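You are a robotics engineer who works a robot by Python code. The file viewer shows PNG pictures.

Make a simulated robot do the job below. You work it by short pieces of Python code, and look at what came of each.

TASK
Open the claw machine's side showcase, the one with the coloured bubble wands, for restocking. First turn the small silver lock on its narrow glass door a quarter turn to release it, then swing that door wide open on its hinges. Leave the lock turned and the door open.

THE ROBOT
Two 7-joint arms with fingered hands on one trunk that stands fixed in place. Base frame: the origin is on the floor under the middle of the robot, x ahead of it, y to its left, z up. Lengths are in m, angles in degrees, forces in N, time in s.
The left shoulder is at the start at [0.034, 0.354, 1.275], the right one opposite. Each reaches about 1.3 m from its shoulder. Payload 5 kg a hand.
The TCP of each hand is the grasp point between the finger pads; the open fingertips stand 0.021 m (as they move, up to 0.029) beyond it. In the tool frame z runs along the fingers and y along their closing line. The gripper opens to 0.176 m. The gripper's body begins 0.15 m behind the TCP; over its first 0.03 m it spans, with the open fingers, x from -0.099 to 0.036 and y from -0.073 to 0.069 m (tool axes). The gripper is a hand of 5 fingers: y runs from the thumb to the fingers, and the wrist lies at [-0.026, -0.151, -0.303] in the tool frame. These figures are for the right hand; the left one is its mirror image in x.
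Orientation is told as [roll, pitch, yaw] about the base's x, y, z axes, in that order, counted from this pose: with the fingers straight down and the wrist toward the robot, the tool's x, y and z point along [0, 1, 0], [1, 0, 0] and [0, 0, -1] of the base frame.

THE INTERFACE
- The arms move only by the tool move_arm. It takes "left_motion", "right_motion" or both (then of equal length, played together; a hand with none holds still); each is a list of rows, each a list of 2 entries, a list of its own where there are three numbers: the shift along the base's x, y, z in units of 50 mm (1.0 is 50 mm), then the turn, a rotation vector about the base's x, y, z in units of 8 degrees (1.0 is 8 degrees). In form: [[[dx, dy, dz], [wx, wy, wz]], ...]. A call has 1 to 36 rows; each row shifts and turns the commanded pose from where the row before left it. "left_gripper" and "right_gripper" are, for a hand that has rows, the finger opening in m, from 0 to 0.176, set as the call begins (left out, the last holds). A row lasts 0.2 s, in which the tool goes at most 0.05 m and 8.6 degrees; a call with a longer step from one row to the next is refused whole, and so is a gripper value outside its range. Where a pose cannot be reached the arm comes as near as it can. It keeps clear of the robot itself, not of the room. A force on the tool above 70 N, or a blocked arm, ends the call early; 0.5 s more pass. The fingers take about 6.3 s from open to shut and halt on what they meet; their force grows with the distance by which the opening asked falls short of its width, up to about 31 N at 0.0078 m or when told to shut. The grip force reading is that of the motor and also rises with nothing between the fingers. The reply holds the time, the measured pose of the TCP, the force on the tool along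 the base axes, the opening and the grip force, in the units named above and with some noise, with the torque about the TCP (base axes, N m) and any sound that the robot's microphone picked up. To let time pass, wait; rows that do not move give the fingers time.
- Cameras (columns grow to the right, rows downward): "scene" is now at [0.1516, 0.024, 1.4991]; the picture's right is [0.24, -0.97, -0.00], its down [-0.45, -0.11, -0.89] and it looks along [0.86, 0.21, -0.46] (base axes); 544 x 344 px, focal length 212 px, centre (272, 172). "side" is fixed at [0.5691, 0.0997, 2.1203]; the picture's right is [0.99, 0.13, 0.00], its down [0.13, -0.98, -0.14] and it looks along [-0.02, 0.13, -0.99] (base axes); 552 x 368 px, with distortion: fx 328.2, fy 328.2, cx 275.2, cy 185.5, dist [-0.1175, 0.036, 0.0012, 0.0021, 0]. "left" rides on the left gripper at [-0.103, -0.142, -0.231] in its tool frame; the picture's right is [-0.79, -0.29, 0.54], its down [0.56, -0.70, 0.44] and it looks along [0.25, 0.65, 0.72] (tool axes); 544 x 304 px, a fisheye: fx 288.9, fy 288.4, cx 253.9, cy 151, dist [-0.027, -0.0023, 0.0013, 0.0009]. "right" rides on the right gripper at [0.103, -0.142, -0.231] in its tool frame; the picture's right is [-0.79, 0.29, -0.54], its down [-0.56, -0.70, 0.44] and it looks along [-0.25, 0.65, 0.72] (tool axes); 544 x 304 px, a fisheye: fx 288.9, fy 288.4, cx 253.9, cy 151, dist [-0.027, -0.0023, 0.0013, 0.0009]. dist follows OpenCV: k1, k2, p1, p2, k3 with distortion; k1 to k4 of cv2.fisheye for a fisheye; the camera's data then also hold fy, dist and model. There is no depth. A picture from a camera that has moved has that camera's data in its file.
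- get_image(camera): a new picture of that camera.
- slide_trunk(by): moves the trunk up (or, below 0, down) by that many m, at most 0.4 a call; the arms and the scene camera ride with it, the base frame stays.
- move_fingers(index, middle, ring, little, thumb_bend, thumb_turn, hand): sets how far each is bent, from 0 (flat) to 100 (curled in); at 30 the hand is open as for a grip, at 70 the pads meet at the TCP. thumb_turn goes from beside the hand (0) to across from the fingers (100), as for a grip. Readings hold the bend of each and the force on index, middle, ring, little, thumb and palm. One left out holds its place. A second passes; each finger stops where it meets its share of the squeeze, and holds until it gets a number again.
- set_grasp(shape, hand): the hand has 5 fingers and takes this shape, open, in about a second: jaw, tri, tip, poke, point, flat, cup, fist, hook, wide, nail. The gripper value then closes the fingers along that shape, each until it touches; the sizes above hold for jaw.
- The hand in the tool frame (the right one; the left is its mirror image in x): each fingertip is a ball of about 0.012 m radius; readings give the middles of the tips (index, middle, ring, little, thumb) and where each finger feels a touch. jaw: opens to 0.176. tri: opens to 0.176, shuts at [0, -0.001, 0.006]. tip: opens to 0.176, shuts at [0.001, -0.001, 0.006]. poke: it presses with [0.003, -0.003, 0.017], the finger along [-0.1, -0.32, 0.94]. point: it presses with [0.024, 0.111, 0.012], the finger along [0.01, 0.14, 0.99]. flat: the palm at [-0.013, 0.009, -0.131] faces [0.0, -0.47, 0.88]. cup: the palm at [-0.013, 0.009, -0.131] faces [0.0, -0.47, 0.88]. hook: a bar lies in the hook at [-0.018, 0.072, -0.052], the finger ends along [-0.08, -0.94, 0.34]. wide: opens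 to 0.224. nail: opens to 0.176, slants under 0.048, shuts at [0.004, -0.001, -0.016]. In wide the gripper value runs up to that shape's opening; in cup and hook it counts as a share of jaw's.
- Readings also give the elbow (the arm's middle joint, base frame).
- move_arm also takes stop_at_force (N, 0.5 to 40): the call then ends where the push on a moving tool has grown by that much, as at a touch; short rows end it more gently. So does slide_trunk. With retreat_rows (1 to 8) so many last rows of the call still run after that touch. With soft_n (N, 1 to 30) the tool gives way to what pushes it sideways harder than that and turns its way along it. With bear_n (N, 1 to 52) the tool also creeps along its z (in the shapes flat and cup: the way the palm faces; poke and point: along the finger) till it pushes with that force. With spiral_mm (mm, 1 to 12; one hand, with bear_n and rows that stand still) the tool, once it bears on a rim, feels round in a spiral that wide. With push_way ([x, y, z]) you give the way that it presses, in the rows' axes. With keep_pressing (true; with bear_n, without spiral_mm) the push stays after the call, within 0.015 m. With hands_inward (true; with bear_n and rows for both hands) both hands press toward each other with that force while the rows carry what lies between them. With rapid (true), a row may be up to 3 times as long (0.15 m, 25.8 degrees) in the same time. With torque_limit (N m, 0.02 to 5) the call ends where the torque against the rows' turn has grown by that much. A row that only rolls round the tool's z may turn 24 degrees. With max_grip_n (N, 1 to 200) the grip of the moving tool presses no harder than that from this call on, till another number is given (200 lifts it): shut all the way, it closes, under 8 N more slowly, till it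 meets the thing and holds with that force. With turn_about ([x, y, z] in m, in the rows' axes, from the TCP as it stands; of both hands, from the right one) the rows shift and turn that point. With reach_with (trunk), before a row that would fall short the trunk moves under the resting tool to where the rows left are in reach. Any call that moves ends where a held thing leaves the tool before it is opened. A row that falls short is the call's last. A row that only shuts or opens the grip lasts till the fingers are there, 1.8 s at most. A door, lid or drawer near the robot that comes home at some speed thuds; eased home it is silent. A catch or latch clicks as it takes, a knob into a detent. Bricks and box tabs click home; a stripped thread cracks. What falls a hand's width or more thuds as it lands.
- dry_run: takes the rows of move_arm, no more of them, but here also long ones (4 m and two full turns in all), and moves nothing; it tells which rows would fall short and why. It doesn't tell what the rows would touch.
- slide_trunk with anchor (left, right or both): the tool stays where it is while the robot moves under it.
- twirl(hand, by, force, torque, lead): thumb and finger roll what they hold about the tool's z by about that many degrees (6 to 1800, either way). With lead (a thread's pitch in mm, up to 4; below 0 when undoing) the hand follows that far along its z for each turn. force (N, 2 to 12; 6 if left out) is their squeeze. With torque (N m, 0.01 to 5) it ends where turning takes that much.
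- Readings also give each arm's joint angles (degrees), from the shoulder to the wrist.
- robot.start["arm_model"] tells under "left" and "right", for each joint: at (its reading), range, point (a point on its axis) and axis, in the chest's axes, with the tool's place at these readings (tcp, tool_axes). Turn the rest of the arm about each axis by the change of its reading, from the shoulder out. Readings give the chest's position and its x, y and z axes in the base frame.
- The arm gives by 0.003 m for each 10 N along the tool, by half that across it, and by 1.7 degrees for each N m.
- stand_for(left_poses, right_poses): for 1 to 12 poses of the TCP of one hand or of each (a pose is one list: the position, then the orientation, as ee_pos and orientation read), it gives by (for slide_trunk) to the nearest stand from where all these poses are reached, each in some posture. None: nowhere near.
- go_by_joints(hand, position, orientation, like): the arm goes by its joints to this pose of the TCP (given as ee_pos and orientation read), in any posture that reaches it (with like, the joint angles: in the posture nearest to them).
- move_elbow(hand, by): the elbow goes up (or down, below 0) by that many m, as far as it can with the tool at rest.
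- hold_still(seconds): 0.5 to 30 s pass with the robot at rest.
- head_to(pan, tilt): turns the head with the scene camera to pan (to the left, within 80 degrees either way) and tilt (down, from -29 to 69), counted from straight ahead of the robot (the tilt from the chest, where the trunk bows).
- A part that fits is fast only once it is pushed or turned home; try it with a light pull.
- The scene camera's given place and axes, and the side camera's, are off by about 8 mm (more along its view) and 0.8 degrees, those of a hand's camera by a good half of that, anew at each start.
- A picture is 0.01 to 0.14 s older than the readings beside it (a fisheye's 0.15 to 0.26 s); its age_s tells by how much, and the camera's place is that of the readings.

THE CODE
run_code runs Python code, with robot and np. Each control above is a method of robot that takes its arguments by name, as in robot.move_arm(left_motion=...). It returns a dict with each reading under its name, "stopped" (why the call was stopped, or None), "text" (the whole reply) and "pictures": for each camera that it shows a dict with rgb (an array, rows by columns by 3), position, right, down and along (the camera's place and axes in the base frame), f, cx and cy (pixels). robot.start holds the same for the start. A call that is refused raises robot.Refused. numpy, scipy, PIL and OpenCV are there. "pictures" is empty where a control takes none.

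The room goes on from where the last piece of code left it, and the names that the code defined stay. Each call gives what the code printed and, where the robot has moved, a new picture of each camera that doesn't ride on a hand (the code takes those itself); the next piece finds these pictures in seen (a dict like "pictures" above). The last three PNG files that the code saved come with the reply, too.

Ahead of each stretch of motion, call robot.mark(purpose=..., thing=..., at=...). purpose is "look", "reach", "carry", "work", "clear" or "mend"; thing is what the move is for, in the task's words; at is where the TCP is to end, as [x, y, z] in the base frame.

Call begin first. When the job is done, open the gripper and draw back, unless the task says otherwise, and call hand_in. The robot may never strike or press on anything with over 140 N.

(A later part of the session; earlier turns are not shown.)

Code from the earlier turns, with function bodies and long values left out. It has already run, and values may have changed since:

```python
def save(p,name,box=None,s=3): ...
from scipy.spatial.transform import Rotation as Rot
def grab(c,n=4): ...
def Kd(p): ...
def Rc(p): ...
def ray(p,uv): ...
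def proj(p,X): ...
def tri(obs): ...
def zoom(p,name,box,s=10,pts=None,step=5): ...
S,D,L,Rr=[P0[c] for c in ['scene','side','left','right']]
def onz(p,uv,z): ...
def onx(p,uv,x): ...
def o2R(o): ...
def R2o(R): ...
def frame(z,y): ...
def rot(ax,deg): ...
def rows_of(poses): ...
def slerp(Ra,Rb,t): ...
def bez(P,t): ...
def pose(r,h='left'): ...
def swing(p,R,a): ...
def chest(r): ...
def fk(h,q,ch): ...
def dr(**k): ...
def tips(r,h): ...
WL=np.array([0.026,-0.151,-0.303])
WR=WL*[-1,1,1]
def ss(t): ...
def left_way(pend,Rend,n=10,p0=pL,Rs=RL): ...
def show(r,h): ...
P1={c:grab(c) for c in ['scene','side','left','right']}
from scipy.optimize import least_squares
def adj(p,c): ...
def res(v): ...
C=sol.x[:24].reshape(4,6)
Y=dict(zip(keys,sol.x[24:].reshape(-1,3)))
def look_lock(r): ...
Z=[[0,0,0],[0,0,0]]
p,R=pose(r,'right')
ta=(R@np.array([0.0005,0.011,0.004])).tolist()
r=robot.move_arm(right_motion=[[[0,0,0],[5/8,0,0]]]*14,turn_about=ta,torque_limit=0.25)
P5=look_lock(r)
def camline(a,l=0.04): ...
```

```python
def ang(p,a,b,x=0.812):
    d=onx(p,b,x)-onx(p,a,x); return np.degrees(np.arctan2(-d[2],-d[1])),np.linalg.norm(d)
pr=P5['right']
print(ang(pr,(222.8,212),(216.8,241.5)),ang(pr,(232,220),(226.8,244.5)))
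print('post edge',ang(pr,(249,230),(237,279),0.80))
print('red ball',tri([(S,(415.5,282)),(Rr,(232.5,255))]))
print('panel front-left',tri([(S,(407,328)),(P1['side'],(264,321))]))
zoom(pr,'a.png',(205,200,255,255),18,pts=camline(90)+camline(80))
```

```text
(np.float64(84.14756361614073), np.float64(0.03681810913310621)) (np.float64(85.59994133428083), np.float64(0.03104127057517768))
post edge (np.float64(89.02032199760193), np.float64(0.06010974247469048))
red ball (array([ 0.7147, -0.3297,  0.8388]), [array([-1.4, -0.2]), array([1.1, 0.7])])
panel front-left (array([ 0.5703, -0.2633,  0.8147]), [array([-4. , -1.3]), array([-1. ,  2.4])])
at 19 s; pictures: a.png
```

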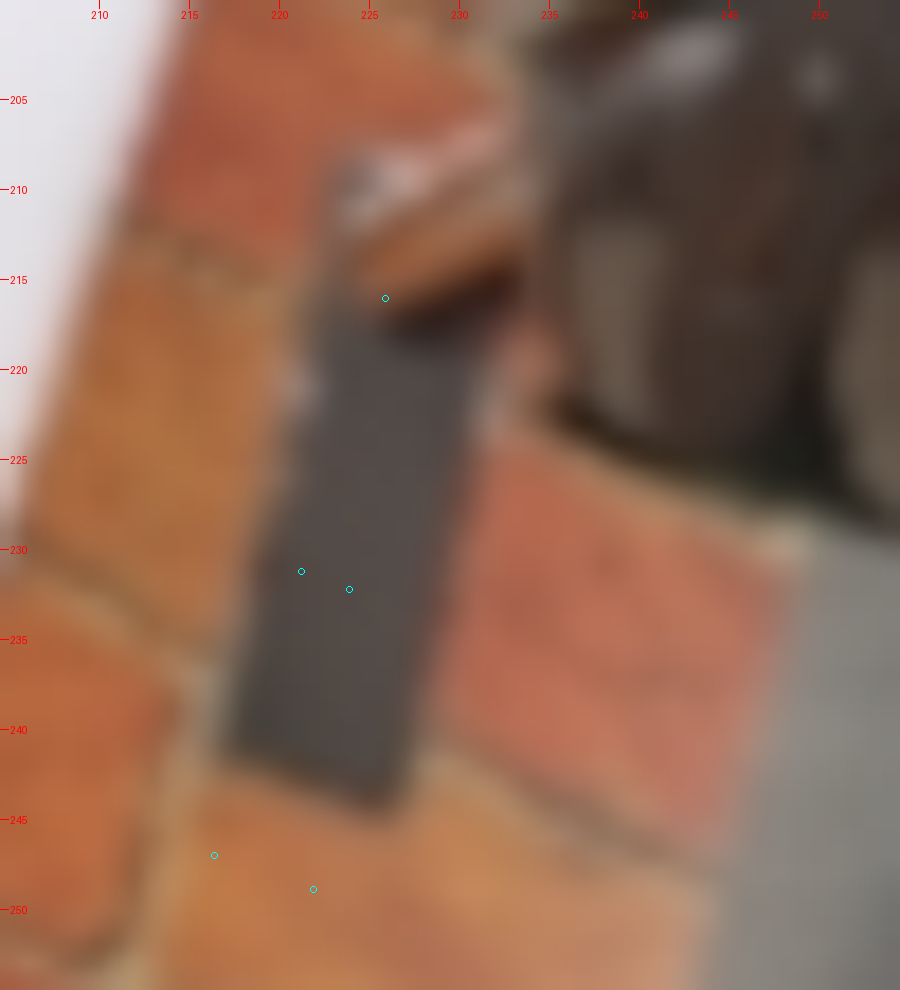

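```python
p,R=pose(r,'right'); ta=(R@np.array([0.0,0.0125,0.004])).tolist()
robot.mark(purpose='work',thing='small silver lock',at=[0.756,0.045,1.218])
r=robot.move_arm(right_motion=[[[0,0,0],[3/8,0,0]]]*2,turn_about=ta,torque_limit=0.2); show(r,'right')
pr=adj(grab('right'),C[3])
zoom(pr,'a.png',(205,200,255,255),18,pts=camline(90))
```

```text
stopped: None t 19.5
   right_ee_pos: [0.7552, 0.0459, 1.217]
   right_orientation: [87.3, -79.1, -87.6]
   right_ft_force: [1.3, -4.5, 0.1]
   right_ft_torque: [0.0, -0.01, 0.0]
   right_opening: 0.0159
   right_grasp_force: 21.4
   right_shape: tip
   right_bend: [66.0, 100.0, 100.0, 100.0, 70.0, 100.0]
   right_finger forces: [12.5, 0.0, 0.0, 0.1, 16.6, 0.0]
   right_fingertips: [[0.0016, 0.0249, 0.0045], [-0.0156, -0.0037, -0.1032], [-0.0441, -0.0085, -0.1153], [-0.0639, -0.0101, -0.1242], [-0.0024, -0.0004, 0.0037]]
   right_touch: [[-0.0001, 0.0169, 0.0043], -, -, -, [0.0001, 0.01, 0.003]]
   right_joint angles: [63.6, 10.5, -87.3, 111.1, -67.0, -98.5, 87.7]
   right_elbow: [0.4665, -0.4071, 1.0325]
   right joints allow a turn about the tool's z of: [80.0, -210.0]
at 20 s; pictures: scene, side, a.png
```

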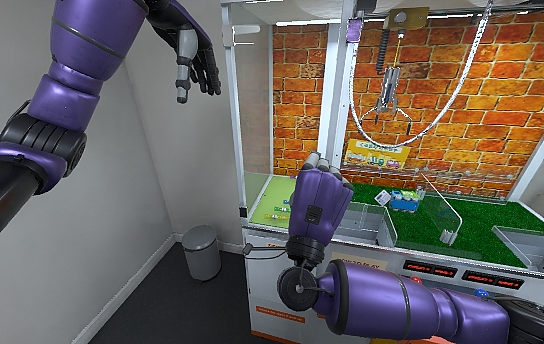

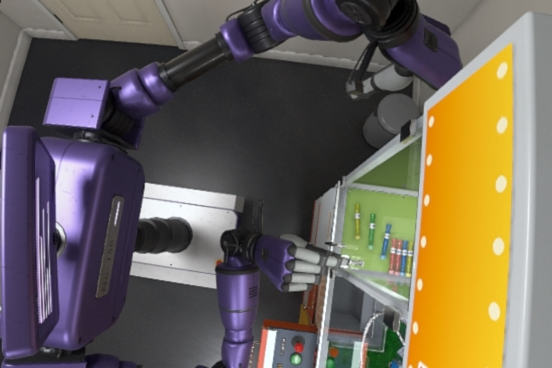

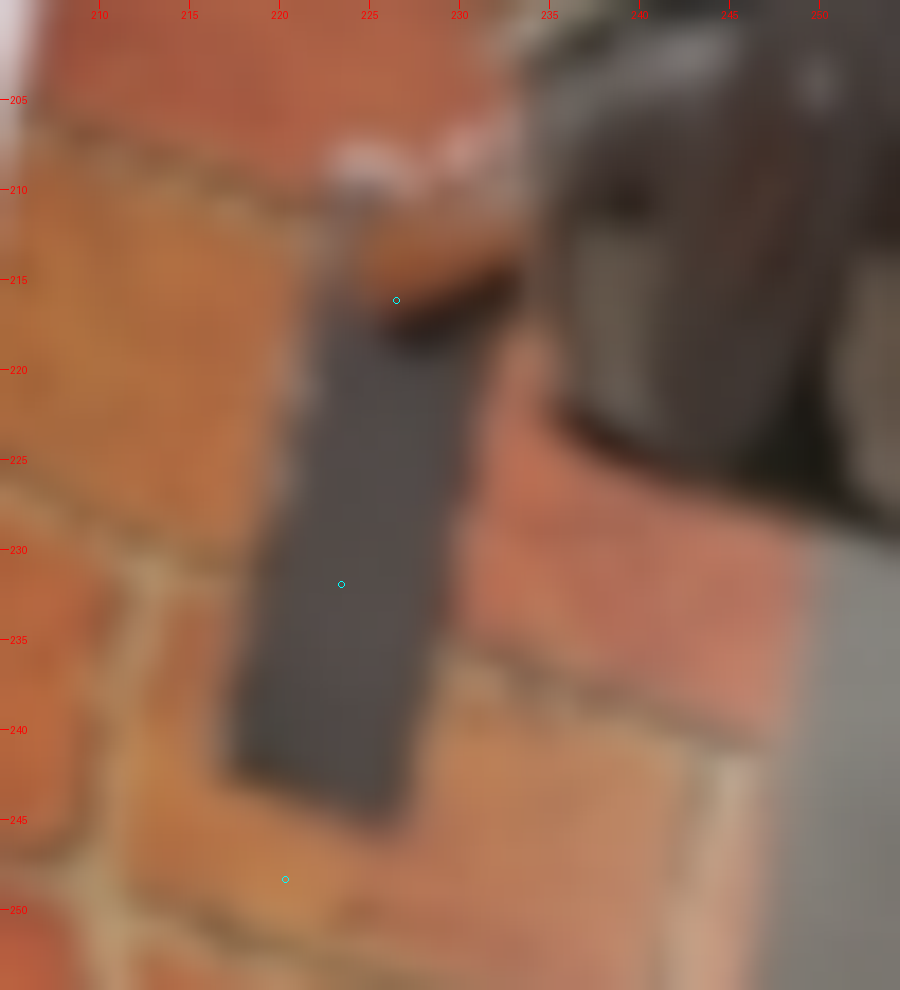

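```python
p,R=pose(r,'right')
robot.mark(purpose='clear',thing='small silver lock',at=[0.70,0.044,1.227])
rows=[[((R[:,1]*0.002+[-0.0006,0,0])/0.05).tolist(),[0,0,0]]]*5+[[[-d/0.05,0,0],[0,0,0]] for d in (0.004,0.01,0.014,0.014,0.01)]
r=robot.move_arm(right_motion=rows,right_gripper=0.045); show(r,'right')
P6={c:adj(grab(c),C[i]) for i,c in enumerate(['scene','side','left','right'])}
bar=[[0.748,0.081,z] for z in np.linspace(1.0,1.14,8)]
zoom(P6['right'],'a.png',(130,150,310,304),6,pts=camline(90)+bar,step=10)
zoom(P6['left'],'b.png',(470,90,544,205),10,pts=camline(90)+bar,step=10)
zoom(adj(P1['right'],C[3]),'c.png',(60,60,200,190),7,pts=bar,step=10)
```

```text
stopped: None t 22.0
   right_ee_pos: [0.6997, 0.0458, 1.2299]
   right_orientation: [90.3, -78.9, -90.4]
   right_ft_force: [-0.3, 0.7, -0.4]
   right_ft_torque: [0.01, -0.03, -0.04]
   right_opening: 0.0464
   right_grasp_force: 0.0
   right_shape: tip
   right_bend: [59.0, 93.0, 95.0, 96.0, 59.0, 100.0]
   right_finger forces: [0.0, 0.1, 0.0, 0.1, 0.0, 0.1]
   right_fingertips: [[0.0004, 0.0354, 0.0068], [-0.0148, -0.0061, -0.0833], [-0.0439, -0.0118, -0.0965], [-0.0633, -0.0137, -0.1077], [0.0001, -0.0367, 0.0056]]
   right_joint angles: [59.6, 9.5, -86.1, 116.8, -72.0, -98.6, 81.1]
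   right_elbow: [0.4497, -0.4014, 1.0029]
   right joints allow a turn about the tool's z of: [70.0, -220.0]
at 22 s; pictures: scene, side, a.png, b.png, c.png
```

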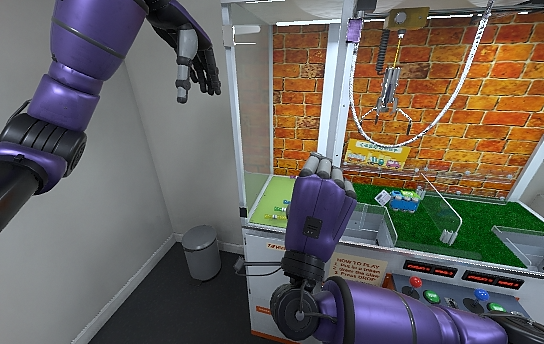

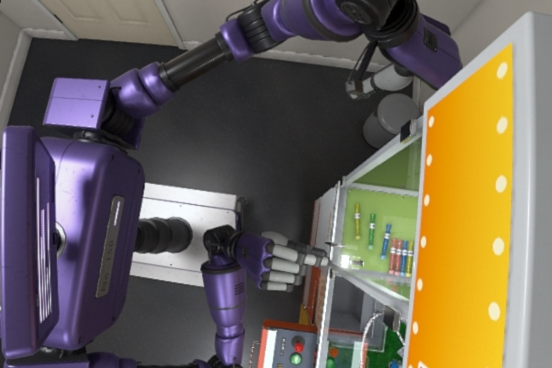

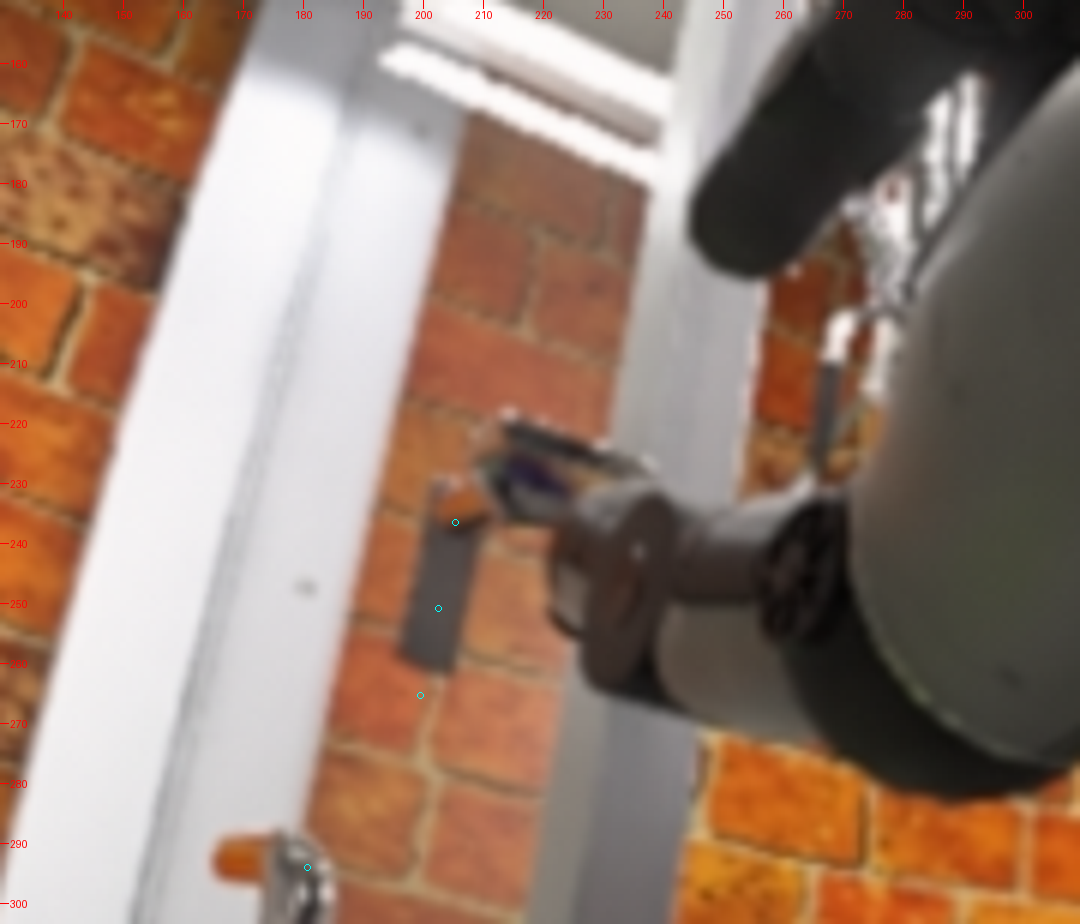

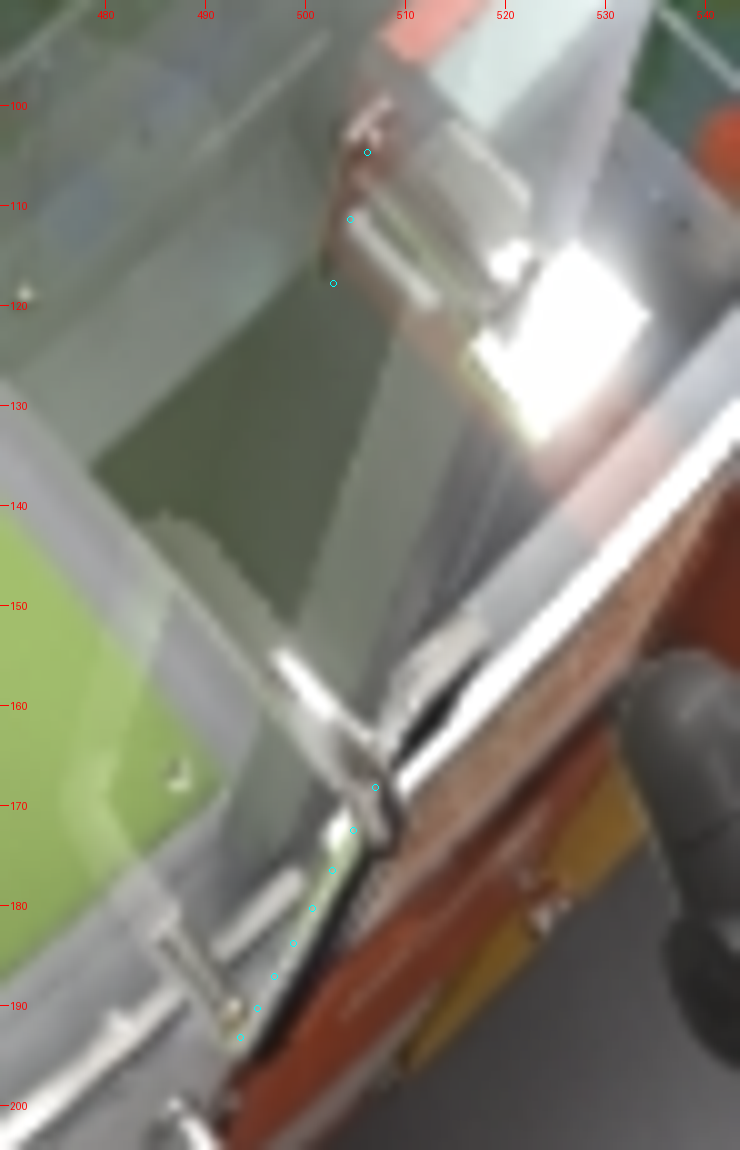

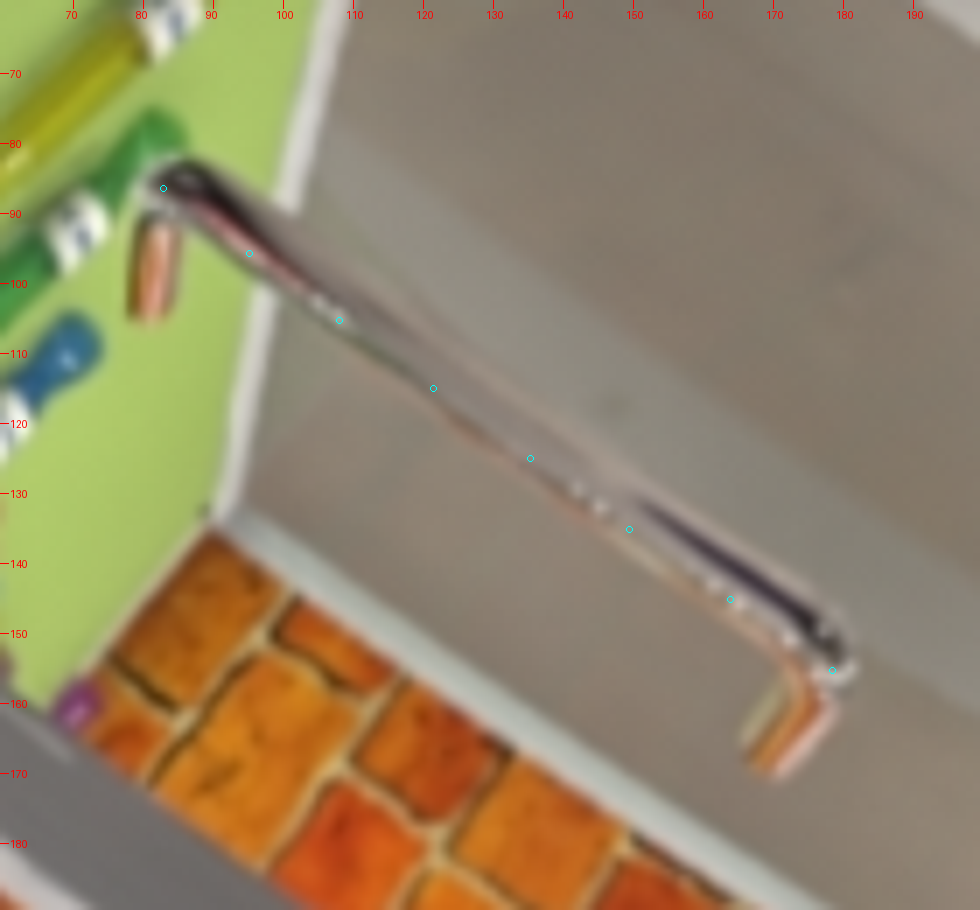

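```python
r6=r
pR2,RR2=pose(r6,'right'); pL2,RL2=pose(r6,'left')
hinge=np.array([0.779,0.311,0]); hd=np.array([0.746,0.0815,1.07])
def plan(pit,off,hd,n,rend=(0.69,-0.37,1.19)):
    Rh=rot([0,0,1],off)@rot([0,1,0],pit)@frame([1,0,0],[0,1,0]); ph=hd-[0.05,0,0]
    w0=pL2+RL2@WL; w1=ph+Rh@WL; lp=[];rp=[]
    for u in np.linspace(0,1,n+1):
        t=0.4*u+0.6*ss(u)
        w=bez([w0,[0.38,0.50,1.62],[0.42,0.27,1.10],w1],t); R=slerp(RL2,Rh,t**1.6)
        lp.append((w-R@WL,R))
        s=ss(min(1,u/0.6)); rp.append((pR2+(np.array(rend)-pR2)*s,RR2))
    return lp,rp,Rh
boxL=np.array([[x,y,z] for x in(.101,-.042) for y in(-.116,.127) for z in(-.226,.029)]+[[-.125,-.15,-.23]])
for pit,off in ((-10,0),(-13,0),(-12,-5)):
    lp,rp,Rh=plan(pit,off,hd,12)
    ps=lp+[(hd,Rh)]+[swing(hd,Rh,a) for a in range(8,113,8)]
    ps.append((ps[-1][0]-0.08*ps[-1][1][:,2],ps[-1][1]))
    print(pit,off,dr(left=ps,right=rp+[rp[-1]]*(len(ps)-len(rp))))
lp,rp,Rh=plan(-13,0,hd,30)
for i,((p,R),(q,Q)) in enumerate(zip(lp,rp)):
    op=max(0.04,0.176-0.028*0.2*i)
    pts=np.array([[x,y,0.029] for x in(.09,-.025) for y in(-op/2-.028,op/2+.03)]+[[x,y,-0.06] for x in(.101,-.042) for y in(-.1,max(.09,op/2+.04))]+[[-.125,-.15,-.23]])@R.T+p
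    d=np.hypot(np.maximum(0,0.77-pts[:,0]),np.maximum(0,pts[:,1]-0.32)).min()
    if i%2==0: print(i,p,'clear',d.round(3),'sh',np.linalg.norm(p+R@WL-[0.053,0.354,1.275]).round(3),'wrists',np.linalg.norm(p+R@WL-q-Q@WR).round(3))
rw=np.array(rows_of(lp));print(np.linalg.norm(rw,axis=2).max(0),np.linalg.norm(np.array(rows_of(rp)),axis=2).max(0))
```

```text
-10 0 every row is in reach
-13 0 every row is in reach
-12 -5 every row is in reach
0 [0.8088 0.4319 1.4173] clear 0.07 sh 0.759 wrists 0.805
2 [0.7833 0.4343 1.4066] clear 0.073 sh 0.73 wrists 0.798
4 [0.7544 0.4327 1.3889] clear 0.075 sh 0.69 wrists 0.797
6 [0.7278 0.4241 1.3627] clear 0.071 sh 0.64 wrists 0.8
8 [0.708  0.4063 1.3279] clear 0.061 sh 0.582 wrists 0.803
10 [0.6979 0.3788 1.2862] clear 0.045 sh 0.519 wrists 0.801
12 [0.6983 0.3428 1.2411] clear 0.014 sh 0.458 wrists 0.79
14 [0.7077 0.301  1.1968] clear 0.0 sh 0.407 wrists 0.764
16 [0.7223 0.2574 1.1576] clear 0.0 sh 0.379 wrists 0.72
18 [0.7373 0.2158 1.1263] clear 0.0 sh 0.381 wrists 0.653
20 [0.7478 0.1792 1.1039] clear 0.0 sh 0.41 wrists 0.574
22 [0.7503 0.149  1.0894] clear 0.0 sh 0.457 wrists 0.501
24 [0.7436 0.125  1.0807] clear 0.0 sh 0.509 wrists 0.435
26 [0.7296 0.1063 1.0755] clear 0.0 sh 0.558 wrists 0.379
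28 [0.712  0.0919 1.0722] clear 0.012 sh 0.598 wrists 0.335
30 [0.696  0.0815 1.07  ] clear 0.025 sh 0.627 wrists 0.303
[0.6199 0.833 ] [0.6935 0.    ]
at 22 s; pictures: scene, side
```

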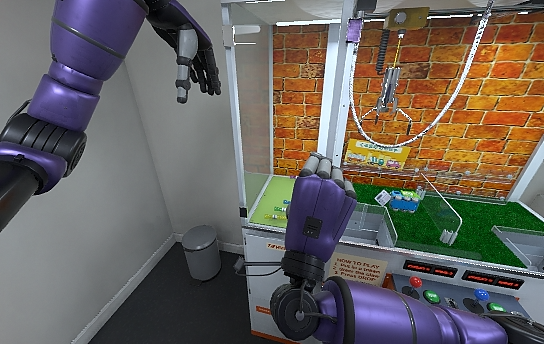

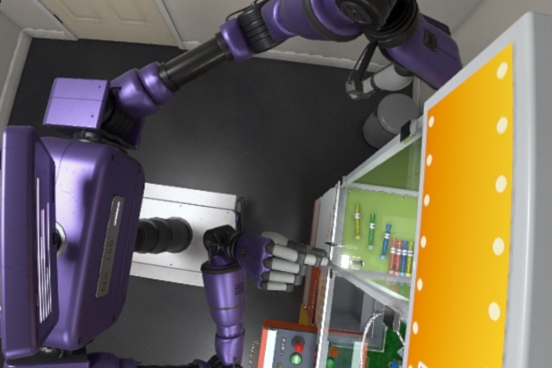

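```python
Rh=rot([0,1,0],-12)@frame([1,0,0],[0,1,0]); ph=hd-[0.06,0,0]
rvE=Rot.from_matrix(Rh@RL2.T).as_rotvec(); N=30
def mk(v,n=N):
    out=[]
    for u in np.linspace(0,1,n+1):
        t=0.5*u+0.5*ss(u)
        out.append((bez([pL2,v[0:3],v[3:6],ph],t),Rot.from_rotvec(bez([np.zeros(3),v[6:9],v[9:12],rvE],t)).as_matrix()@RL2))
    return out
def clear(i,p,R):
    op=max(0.04,0.176-0.026*0.2*i)
    pts=np.array([[x,y,0.029] for x in(.09,-.025) for y in(-op/2-.028,op/2+.03)]+[[x,y,-0.06] for x in(.101,-.042) for y in(-.1,max(.09,op/2+.04))]+[[-.125,-.15,-.23]])@R.T+p
    dx=0.77-pts[:,0];dy=pts[:,1]-0.32
    return (np.hypot(np.maximum(0,dx),np.maximum(0,dy))+np.minimum(0,np.maximum(dx,dy))).min()
sh=np.array([0.053,0.354,1.275])
def cost(v):
    ps=mk(v);e=[]
    for i,(p,R) in enumerate(ps):
        e+=[10*max(0,(0.065 if i<26 else 0.03)-clear(i,p,R)),10*max(0,0.42-np.linalg.norm(p+R@WL-sh))]
    for (p,R),(q,Q) in zip(ps[:-1],ps[1:]): e+=list(q-p)+list(q+Q@WL-p-R@WL)+list(0.25*Rot.from_matrix(Q@R.T).as_rotvec())
    return np.array(e)
so=least_squares(cost,np.r_[0.6,0.45,1.25,0.6,0.1,1.0,rvE*.15,rvE*.6],max_nfev=60)
lp=mk(so.x)
def rpath(n): return [(pR2+(np.array([0.69,-0.38,1.19])-pR2)*ss(min(1,u/0.55)),RR2) for u in np.linspace(0,1,n+1)]
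rp=rpath(N)
for i,((p,R),(q,Q)) in enumerate(zip(lp,rp)):
    cam=q+Q@[.103,-.142,-.231]
    if i%2==0: print(i,p,p+R@WL,'clear',clear(i,p,R).round(3),'sh',np.linalg.norm(p+R@WL-sh).round(3),'to right cam',min(np.linalg.norm(p+R@np.array(k)-cam) for k in (WL,[-.103,-.142,-.231],[0,-.1,0])).round(3))
print(np.linalg.norm(np.array(rows_of(lp)),axis=2).max(0))
print(dr(left=lp,right=rp))
ps=mk(so.x,15)+[(hd,Rh)]+[swing(hd,Rh,a) for a in range(8,113,8)]
ps.append((ps[-1][0]-0.08*ps[-1][1][:,2],ps[-1][1]));q=rpath(15)
print(dr(left=ps,right=q+[q[-1]]*(len(ps)-len(q))))
```

```text
0 [0.8088 0.4319 1.4173] [0.6583 0.4561 1.7207] clear 0.07 sh 0.759 to right cam 0.467
2 [0.7981 0.4162 1.3929] [0.6281 0.4305 1.6864] clear 0.07 sh 0.711 to right cam 0.438
4 [0.7843 0.3991 1.3644] [0.5919 0.3972 1.6442] clear 0.071 sh 0.655 to right cam 0.423
6 [0.768  0.3824 1.3346] [0.5537 0.3577 1.5968] clear 0.073 sh 0.595 to right cam 0.423
8 [0.7501 0.3675 1.3055] [0.5171 0.3146 1.5468] clear 0.072 sh 0.539 to right cam 0.441
10 [0.7314 0.3545 1.2785] [0.4848 0.2708 1.4963] clear 0.069 sh 0.492 to right cam 0.47
12 [0.7133 0.3425 1.2541] [0.4579 0.2288 1.4468] clear 0.067 sh 0.457 to right cam 0.502
14 [0.6967 0.3299 1.2321] [0.4359 0.1901 1.3986] clear 0.065 sh 0.434 to right cam 0.511
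16 [0.6829 0.3146 1.2117] [0.4177 0.1549 1.3511] clear 0.065 sh 0.422 to right cam 0.495
18 [0.6727 0.2948 1.1921] [0.4021 0.1223 1.3031] clear 0.065 sh 0.42 to right cam 0.444
20 [0.6666 0.269  1.1723] [0.389  0.0909 1.2529] clear 0.066 sh 0.427 to right cam 0.394
22 [0.6648 0.2368 1.1516] [0.3793 0.0593 1.1991] clear 0.067 sh 0.446 to right cam 0.346
24 [0.6669 0.199  1.1301] [0.3745 0.0269 1.142 ] clear 0.066 sh 0.478 to right cam 0.299
26 [0.6721 0.158  1.1084] [ 0.3761 -0.0065  1.0837] clear 0.065 sh 0.52 to right cam 0.259
28 [0.679  0.1173 1.0877] [ 0.3837 -0.0395  1.0284] clear 0.053 sh 0.57 to right cam 0.229
30 [0.686  0.0815 1.07  ] [ 0.395  -0.0695  0.9816] clear 0.037 sh 0.618 to right cam 0.199
[0.4712 0.7227]
left hand would fall short: row 16, 17, 18, 19, 20, 21, 22, 23, 24, 25, 26, 27, 28, 29, 30 (row 16: joint 6, 7 at its end (1 is at the shoulder); short by 0.005 m and 2.0 degrees; the last pose is in reach with the trunk moved by 0.15 m; with reach_with the robot looks for a place from which the rows are in reach)
left hand would fall short: row 8, 9, 10, 11, 12, 13, 14, 15, 16, 17, 18, 19, 20, 21, 22, 23, 24, 25, 26, 27, 28, 29, 30, 31 (row 8: joint 6, 7 at its end (1 is at the shoulder); short by 0.006 m and 2.0 degrees; another posture of the arm reaches the last pose; with reach_with the robot looks for a place from which the rows are in reach)
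at 22 s; pictures: scene, side
```

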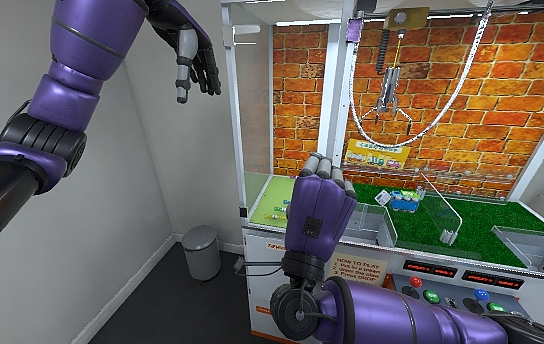

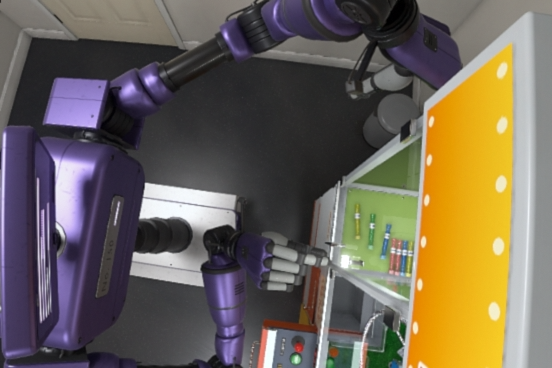

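```python
cands=[]
for via in ([0.45,0.32,1.15],[0.43,0.42,1.12],[0.42,0.52,1.12],[0.40,0.40,1.04]):
    def cost2(v):
        p,R=mk(v,2)[1]; return np.r_[cost(v),3*(p+R@WL-via)]
    s2=least_squares(cost2,np.r_[0.6,0.5,1.1,0.6,0.2,0.95,rvE*.15,rvE*.6],max_nfev=40)
    l=mk(s2.x); cands.append(s2.x)
    print(via,'clear',min(clear(i,*l[i]) for i in range(26)).round(3),'len',sum(np.linalg.norm(a[0]-b[0]) for a,b in zip(l[:-1],l[1:])).round(2),'minz',min(p[2] for p,R in l).round(2),np.linalg.norm(np.array(rows_of(l)),axis=2).max(0),np.linalg.norm(np.array(rows_of(l)),axis=2).sum(0)[1]*8)
    print('  ',dr(left=l,right=rp))
    ps=mk(s2.x,15)+[(hd,Rh)]+[swing(hd,Rh,a) for a in range(8,113,8)]
    ps.append((ps[-1][0]-0.08*ps[-1][1][:,2],ps[-1][1]));q=rpath(15)
    print('  ',dr(left=ps,right=q+[q[-1]]*(len(ps)-len(q))))
```

```text
[0.45, 0.32, 1.15] clear 0.065 len 0.86 minz 0.94 [0.7425 0.7424] 143.97963146101634
   every row is in reach
   every row is in reach
[0.43, 0.42, 1.12] clear 0.064 len 0.98 minz 0.85 [0.8518 0.7643] 148.485811818962
   every row is in reach
   every row is in reach
[0.42, 0.52, 1.12] clear 0.064 len 0.89 minz 0.92 [0.8267 1.038 ] 153.51113741127858
   every row is in reach
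   every row is in reach
[0.4, 0.4, 1.04] clear 0.064 len 1.06 minz 0.79 [1.0655 0.782 ] 145.60852546707807
   every row is in reach
   every row is in reach
at 22 s; pictures: scene, side
```

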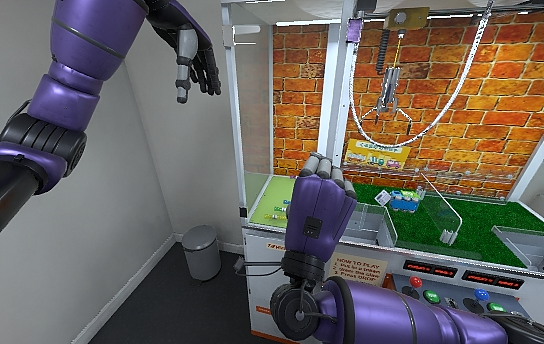

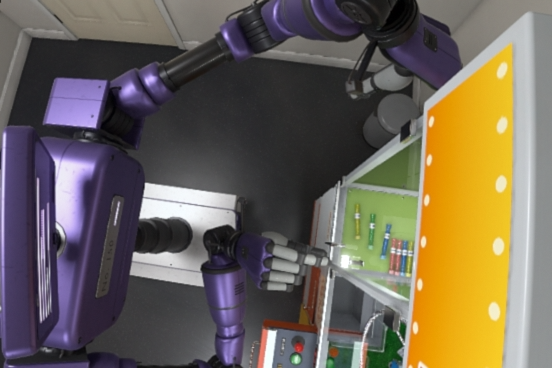

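```python
lp=mk(cands[0])
robot.mark(purpose='reach',thing='handle of the narrow glass door',at=hd.tolist())
r=robot.move_arm(left_motion=rows_of(lp),right_motion=rows_of(rp),left_gripper=0.04); show(r,'left'); show(r,'right'); cmdL=lp[-1]
def look_handle(r):
    P={c:adj(grab(c),C[i]) for i,c in enumerate(['scene','side','left','right'])}
    T=np.vstack([tips(r,'left'),[[0.7455,0.0815,z] for z in np.linspace(1.0,1.14,5)],Y['handle top foot'],Y['handle low foot']])
    zoom(P['left'],'a.png',(150,90,400,304),5,pts=T,step=10)
    zoom(P['scene'],'b.png',(260,140,360,260),9,pts=T,step=10)
    zoom(P['side'],'c.png',(285,210,370,280),12,pts=T)
    return P
P7=look_handle(r)
```

```text
stopped: None t 29.3
   left_ee_pos: [0.6836, 0.0822, 1.0724]
   left_orientation: [-102.0, 0.1, 89.9]
   left_ft_force: [0.1, -0.5, -0.5]
   left_ft_torque: [0.02, 0.0, 0.03]
   left_opening: 0.0401
   left_grasp_force: 0.0
   left_shape: jaw
   left_bend: [61.0, 61.0, 61.0, 61.0, 61.0, 100.0]
   left_finger forces: [0.0, 0.0, 0.0, 0.0, 0.1, 0.1]
   left_fingertips: [[-0.0102, 0.0317, 0.0076], [0.0192, 0.0321, 0.0064], [0.0478, 0.033, -0.0001], [0.0756, 0.0366, -0.0214], [0.0004, -0.0336, 0.005]]
   left_joint angles: [20.8, -0.7, -59.8, 109.3, -88.9, -97.7, 157.5]
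   left_elbow: [0.2021, 0.3191, 0.8057]
   left joints allow a turn about the tool's z of: [340.0, -30.0]
   right joints allow a turn about the tool's z of: [120.0, -90.0]
stopped: None t 29.3
   right_ee_pos: [0.6906, -0.3803, 1.1905]
   right_orientation: [90.7, -79.1, -90.7]
   right_ft_force: [0.8, 0.1, 0.0]
   right_ft_torque: [0.01, -0.01, -0.05]
   right_opening: 0.0503
   right_grasp_force: 0.1
   right_shape: tip
   right_bend: [59.0, 93.0, 95.0, 96.0, 59.0, 100.0]
   right_finger forces: [0.0, 0.0, 0.1, 0.1, 0.0, 0.0]
   right_fingertips: [[0.0079, 0.0349, 0.007], [-0.0216, -0.0064, -0.0826], [-0.0439, -0.0118, -0.0965], [-0.0633, -0.0137, -0.1077], [0.0001, -0.0367, 0.0056]]
   right_joint angles: [53.9, 67.2, -84.8, 138.2, -71.3, -88.6, 116.2]
   right_elbow: [0.2143, -0.7992, 1.134]
   left joints allow a turn about the tool's z of: [340.0, -30.0]
   right joints allow a turn about the tool's z of: [120.0, -90.0]
at 29 s; pictures: scene, side, a.png, b.png, c.png
```

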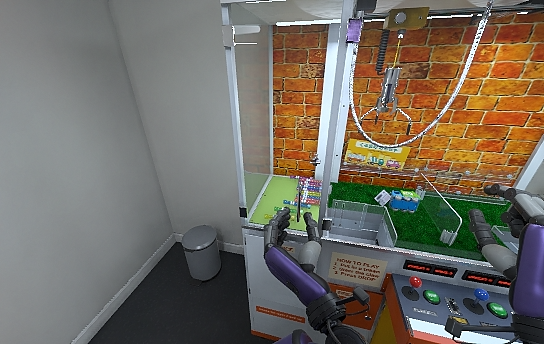

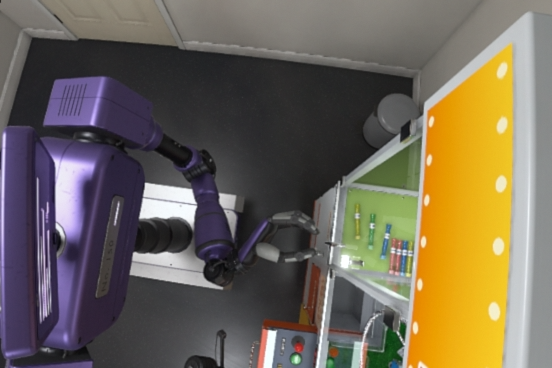

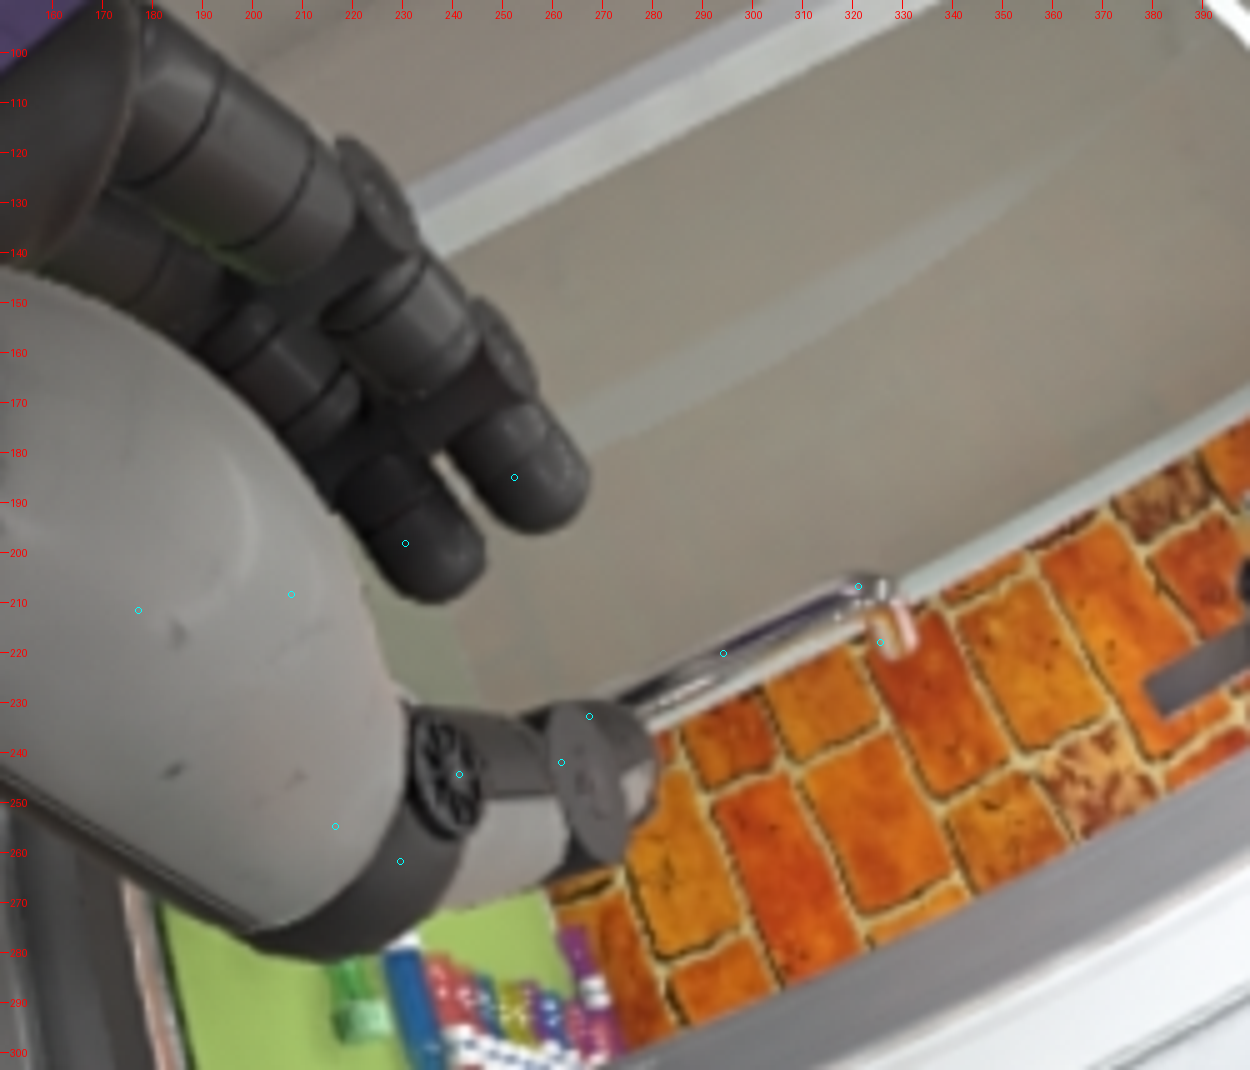

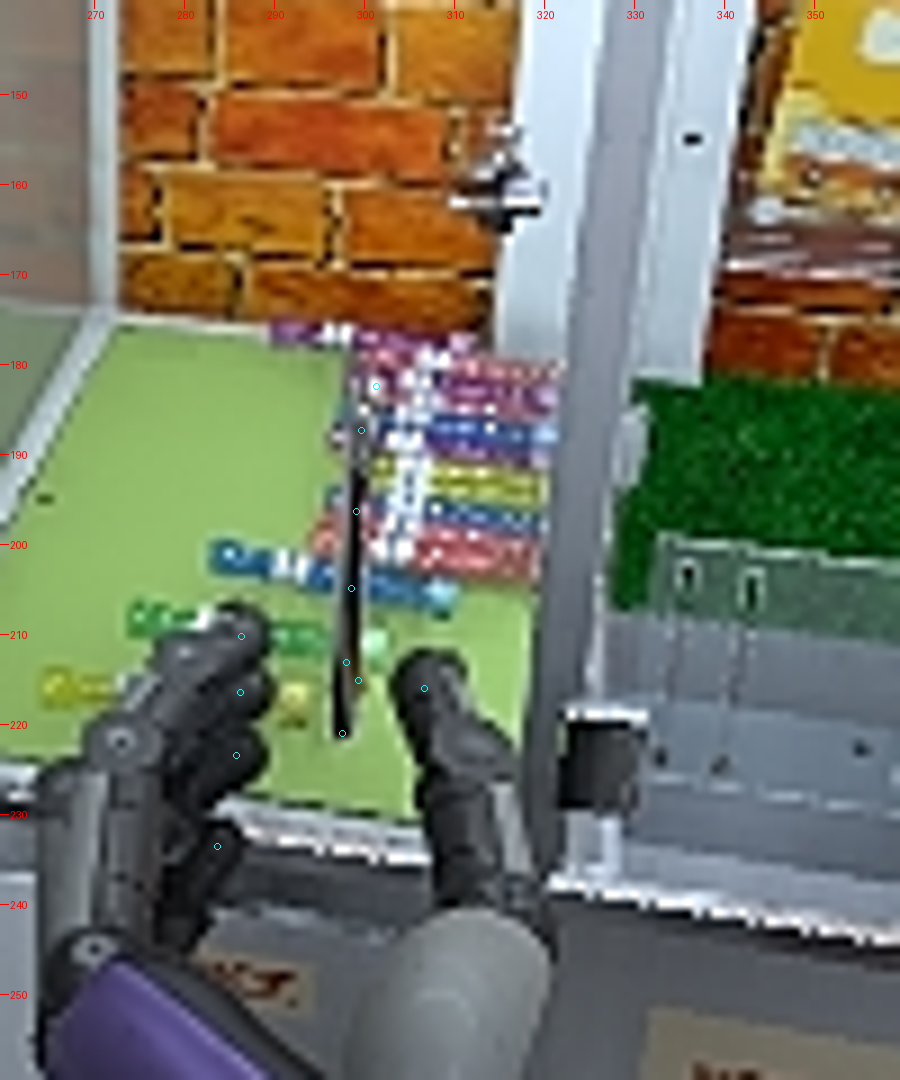

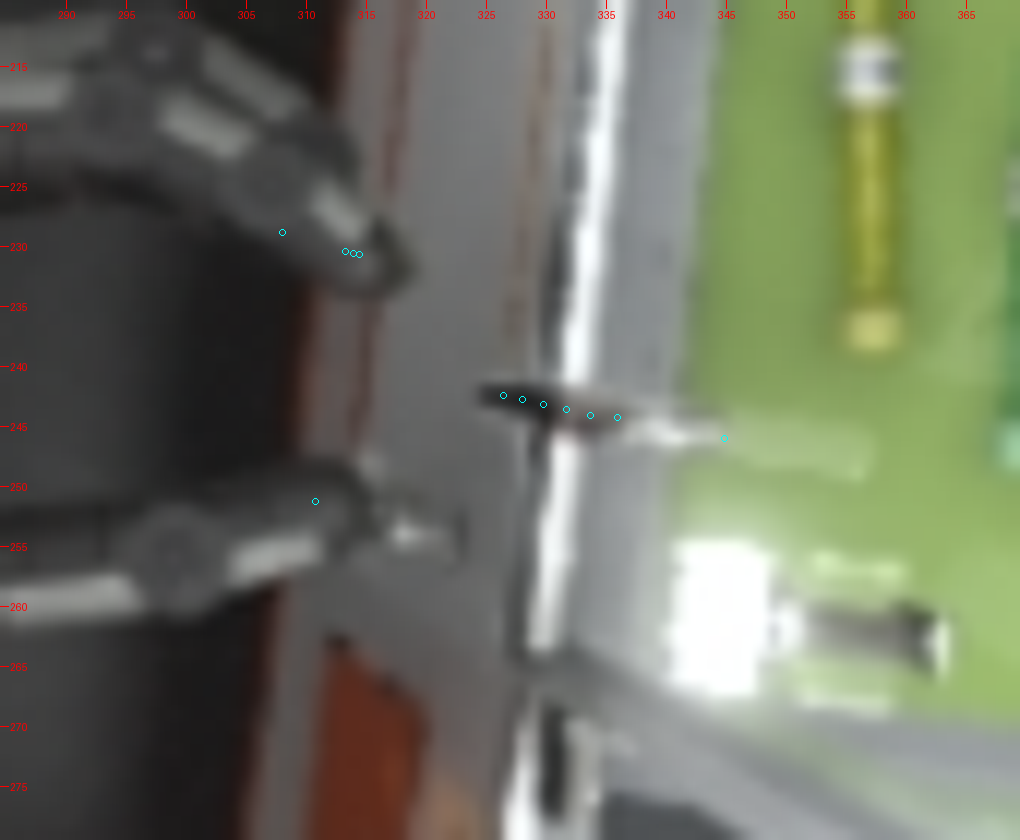

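```python
ps=[cmdL,(hd+[0.003,0,0],Rh)]+[swing(hd,Rh,a) for a in range(4,113,4)]
t=dr(left=ps);print(t)
if t.startswith('every'):
    r=robot.move_arm(left_motion=[[[0.063/6/0.05,0,0],[0,0,0]]]*6,stop_at_force=4); show(r,'left')
    if r['stopped'] is None:
        r=robot.move_arm(left_motion=[Z],left_gripper=0.0,max_grip_n=20); show(r,'left')
    P8=look_handle(r)
```

```text
every row is in reach
stopped: None t 32.4
   left_ee_pos: [0.7479, 0.082, 1.0698]
   left_orientation: [-102.1, 0.1, 90.0]
   left_ft_force: [1.9, 0.0, -0.4]
   left_ft_torque: [0.0, 0.07, -0.03]
   left_opening: 0.0401
   left_grasp_force: 0.2
   left_shape: jaw
   left_bend: [61.0, 61.0, 61.0, 61.0, 61.0, 100.0]
   left_finger forces: [0.0, 0.0, 0.0, 0.1, 0.1, 0.0]
   left_fingertips: [[-0.0102, 0.0317, 0.0076], [0.0192, 0.0321, 0.0064], [0.0478, 0.033, -0.0001], [0.0756, 0.0366, -0.0214], [0.0004, -0.0336, 0.005]]
   left_joint angles: [26.3, -0.8, -57.6, 103.0, -83.6, -96.8, 160.9]
   left_elbow: [0.2493, 0.315, 0.8231]
   left joints allow a turn about the tool's z of: [350.0, -30.0]
stopped: None t 34.5
   left_ee_pos: [0.748, 0.0822, 1.0696]
   left_orientation: [-101.9, -0.1, 90.0]
   left_ft_force: [0.7, -0.7, -0.1]
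   left_mean force: [0.25, 0.02, 0.05]
   left_ft_torque: [0.04, 0.02, -0.02]
   left_opening: 0.0
   left_grasp_force: 19.9
   left_shape: jaw
   left_bend: [69.0, 71.0, 71.0, 71.0, 70.0, 100.0]
   left_finger forces: [8.2, 0.9, 0.3, 1.9, 12.5, 0.0]
   left_fingertips: [[-0.0098, 0.0111, 0.0084], [0.019, 0.0059, 0.0057], [0.0489, 0.0063, 0.0013], [0.075, 0.0118, -0.0214], [0.0003, -0.0141, 0.005]]
   left_touch: [[-0.0119, 0.0051, -0.0016], [0.0173, 0.0034, -0.005], -, [0.0696, 0.0044, -0.0184], [-0.0008, -0.0055, -0.0043]]
   left_joint angles: [26.3, -0.8, -57.6, 103.2, -83.5, -96.7, 160.6]
   left_elbow: [0.2493, 0.315, 0.8231]
   left joints allow a turn about the tool's z of: [350.0, -30.0]
at 39 s; pictures: scene, side, a.png, b.png, c.png
```

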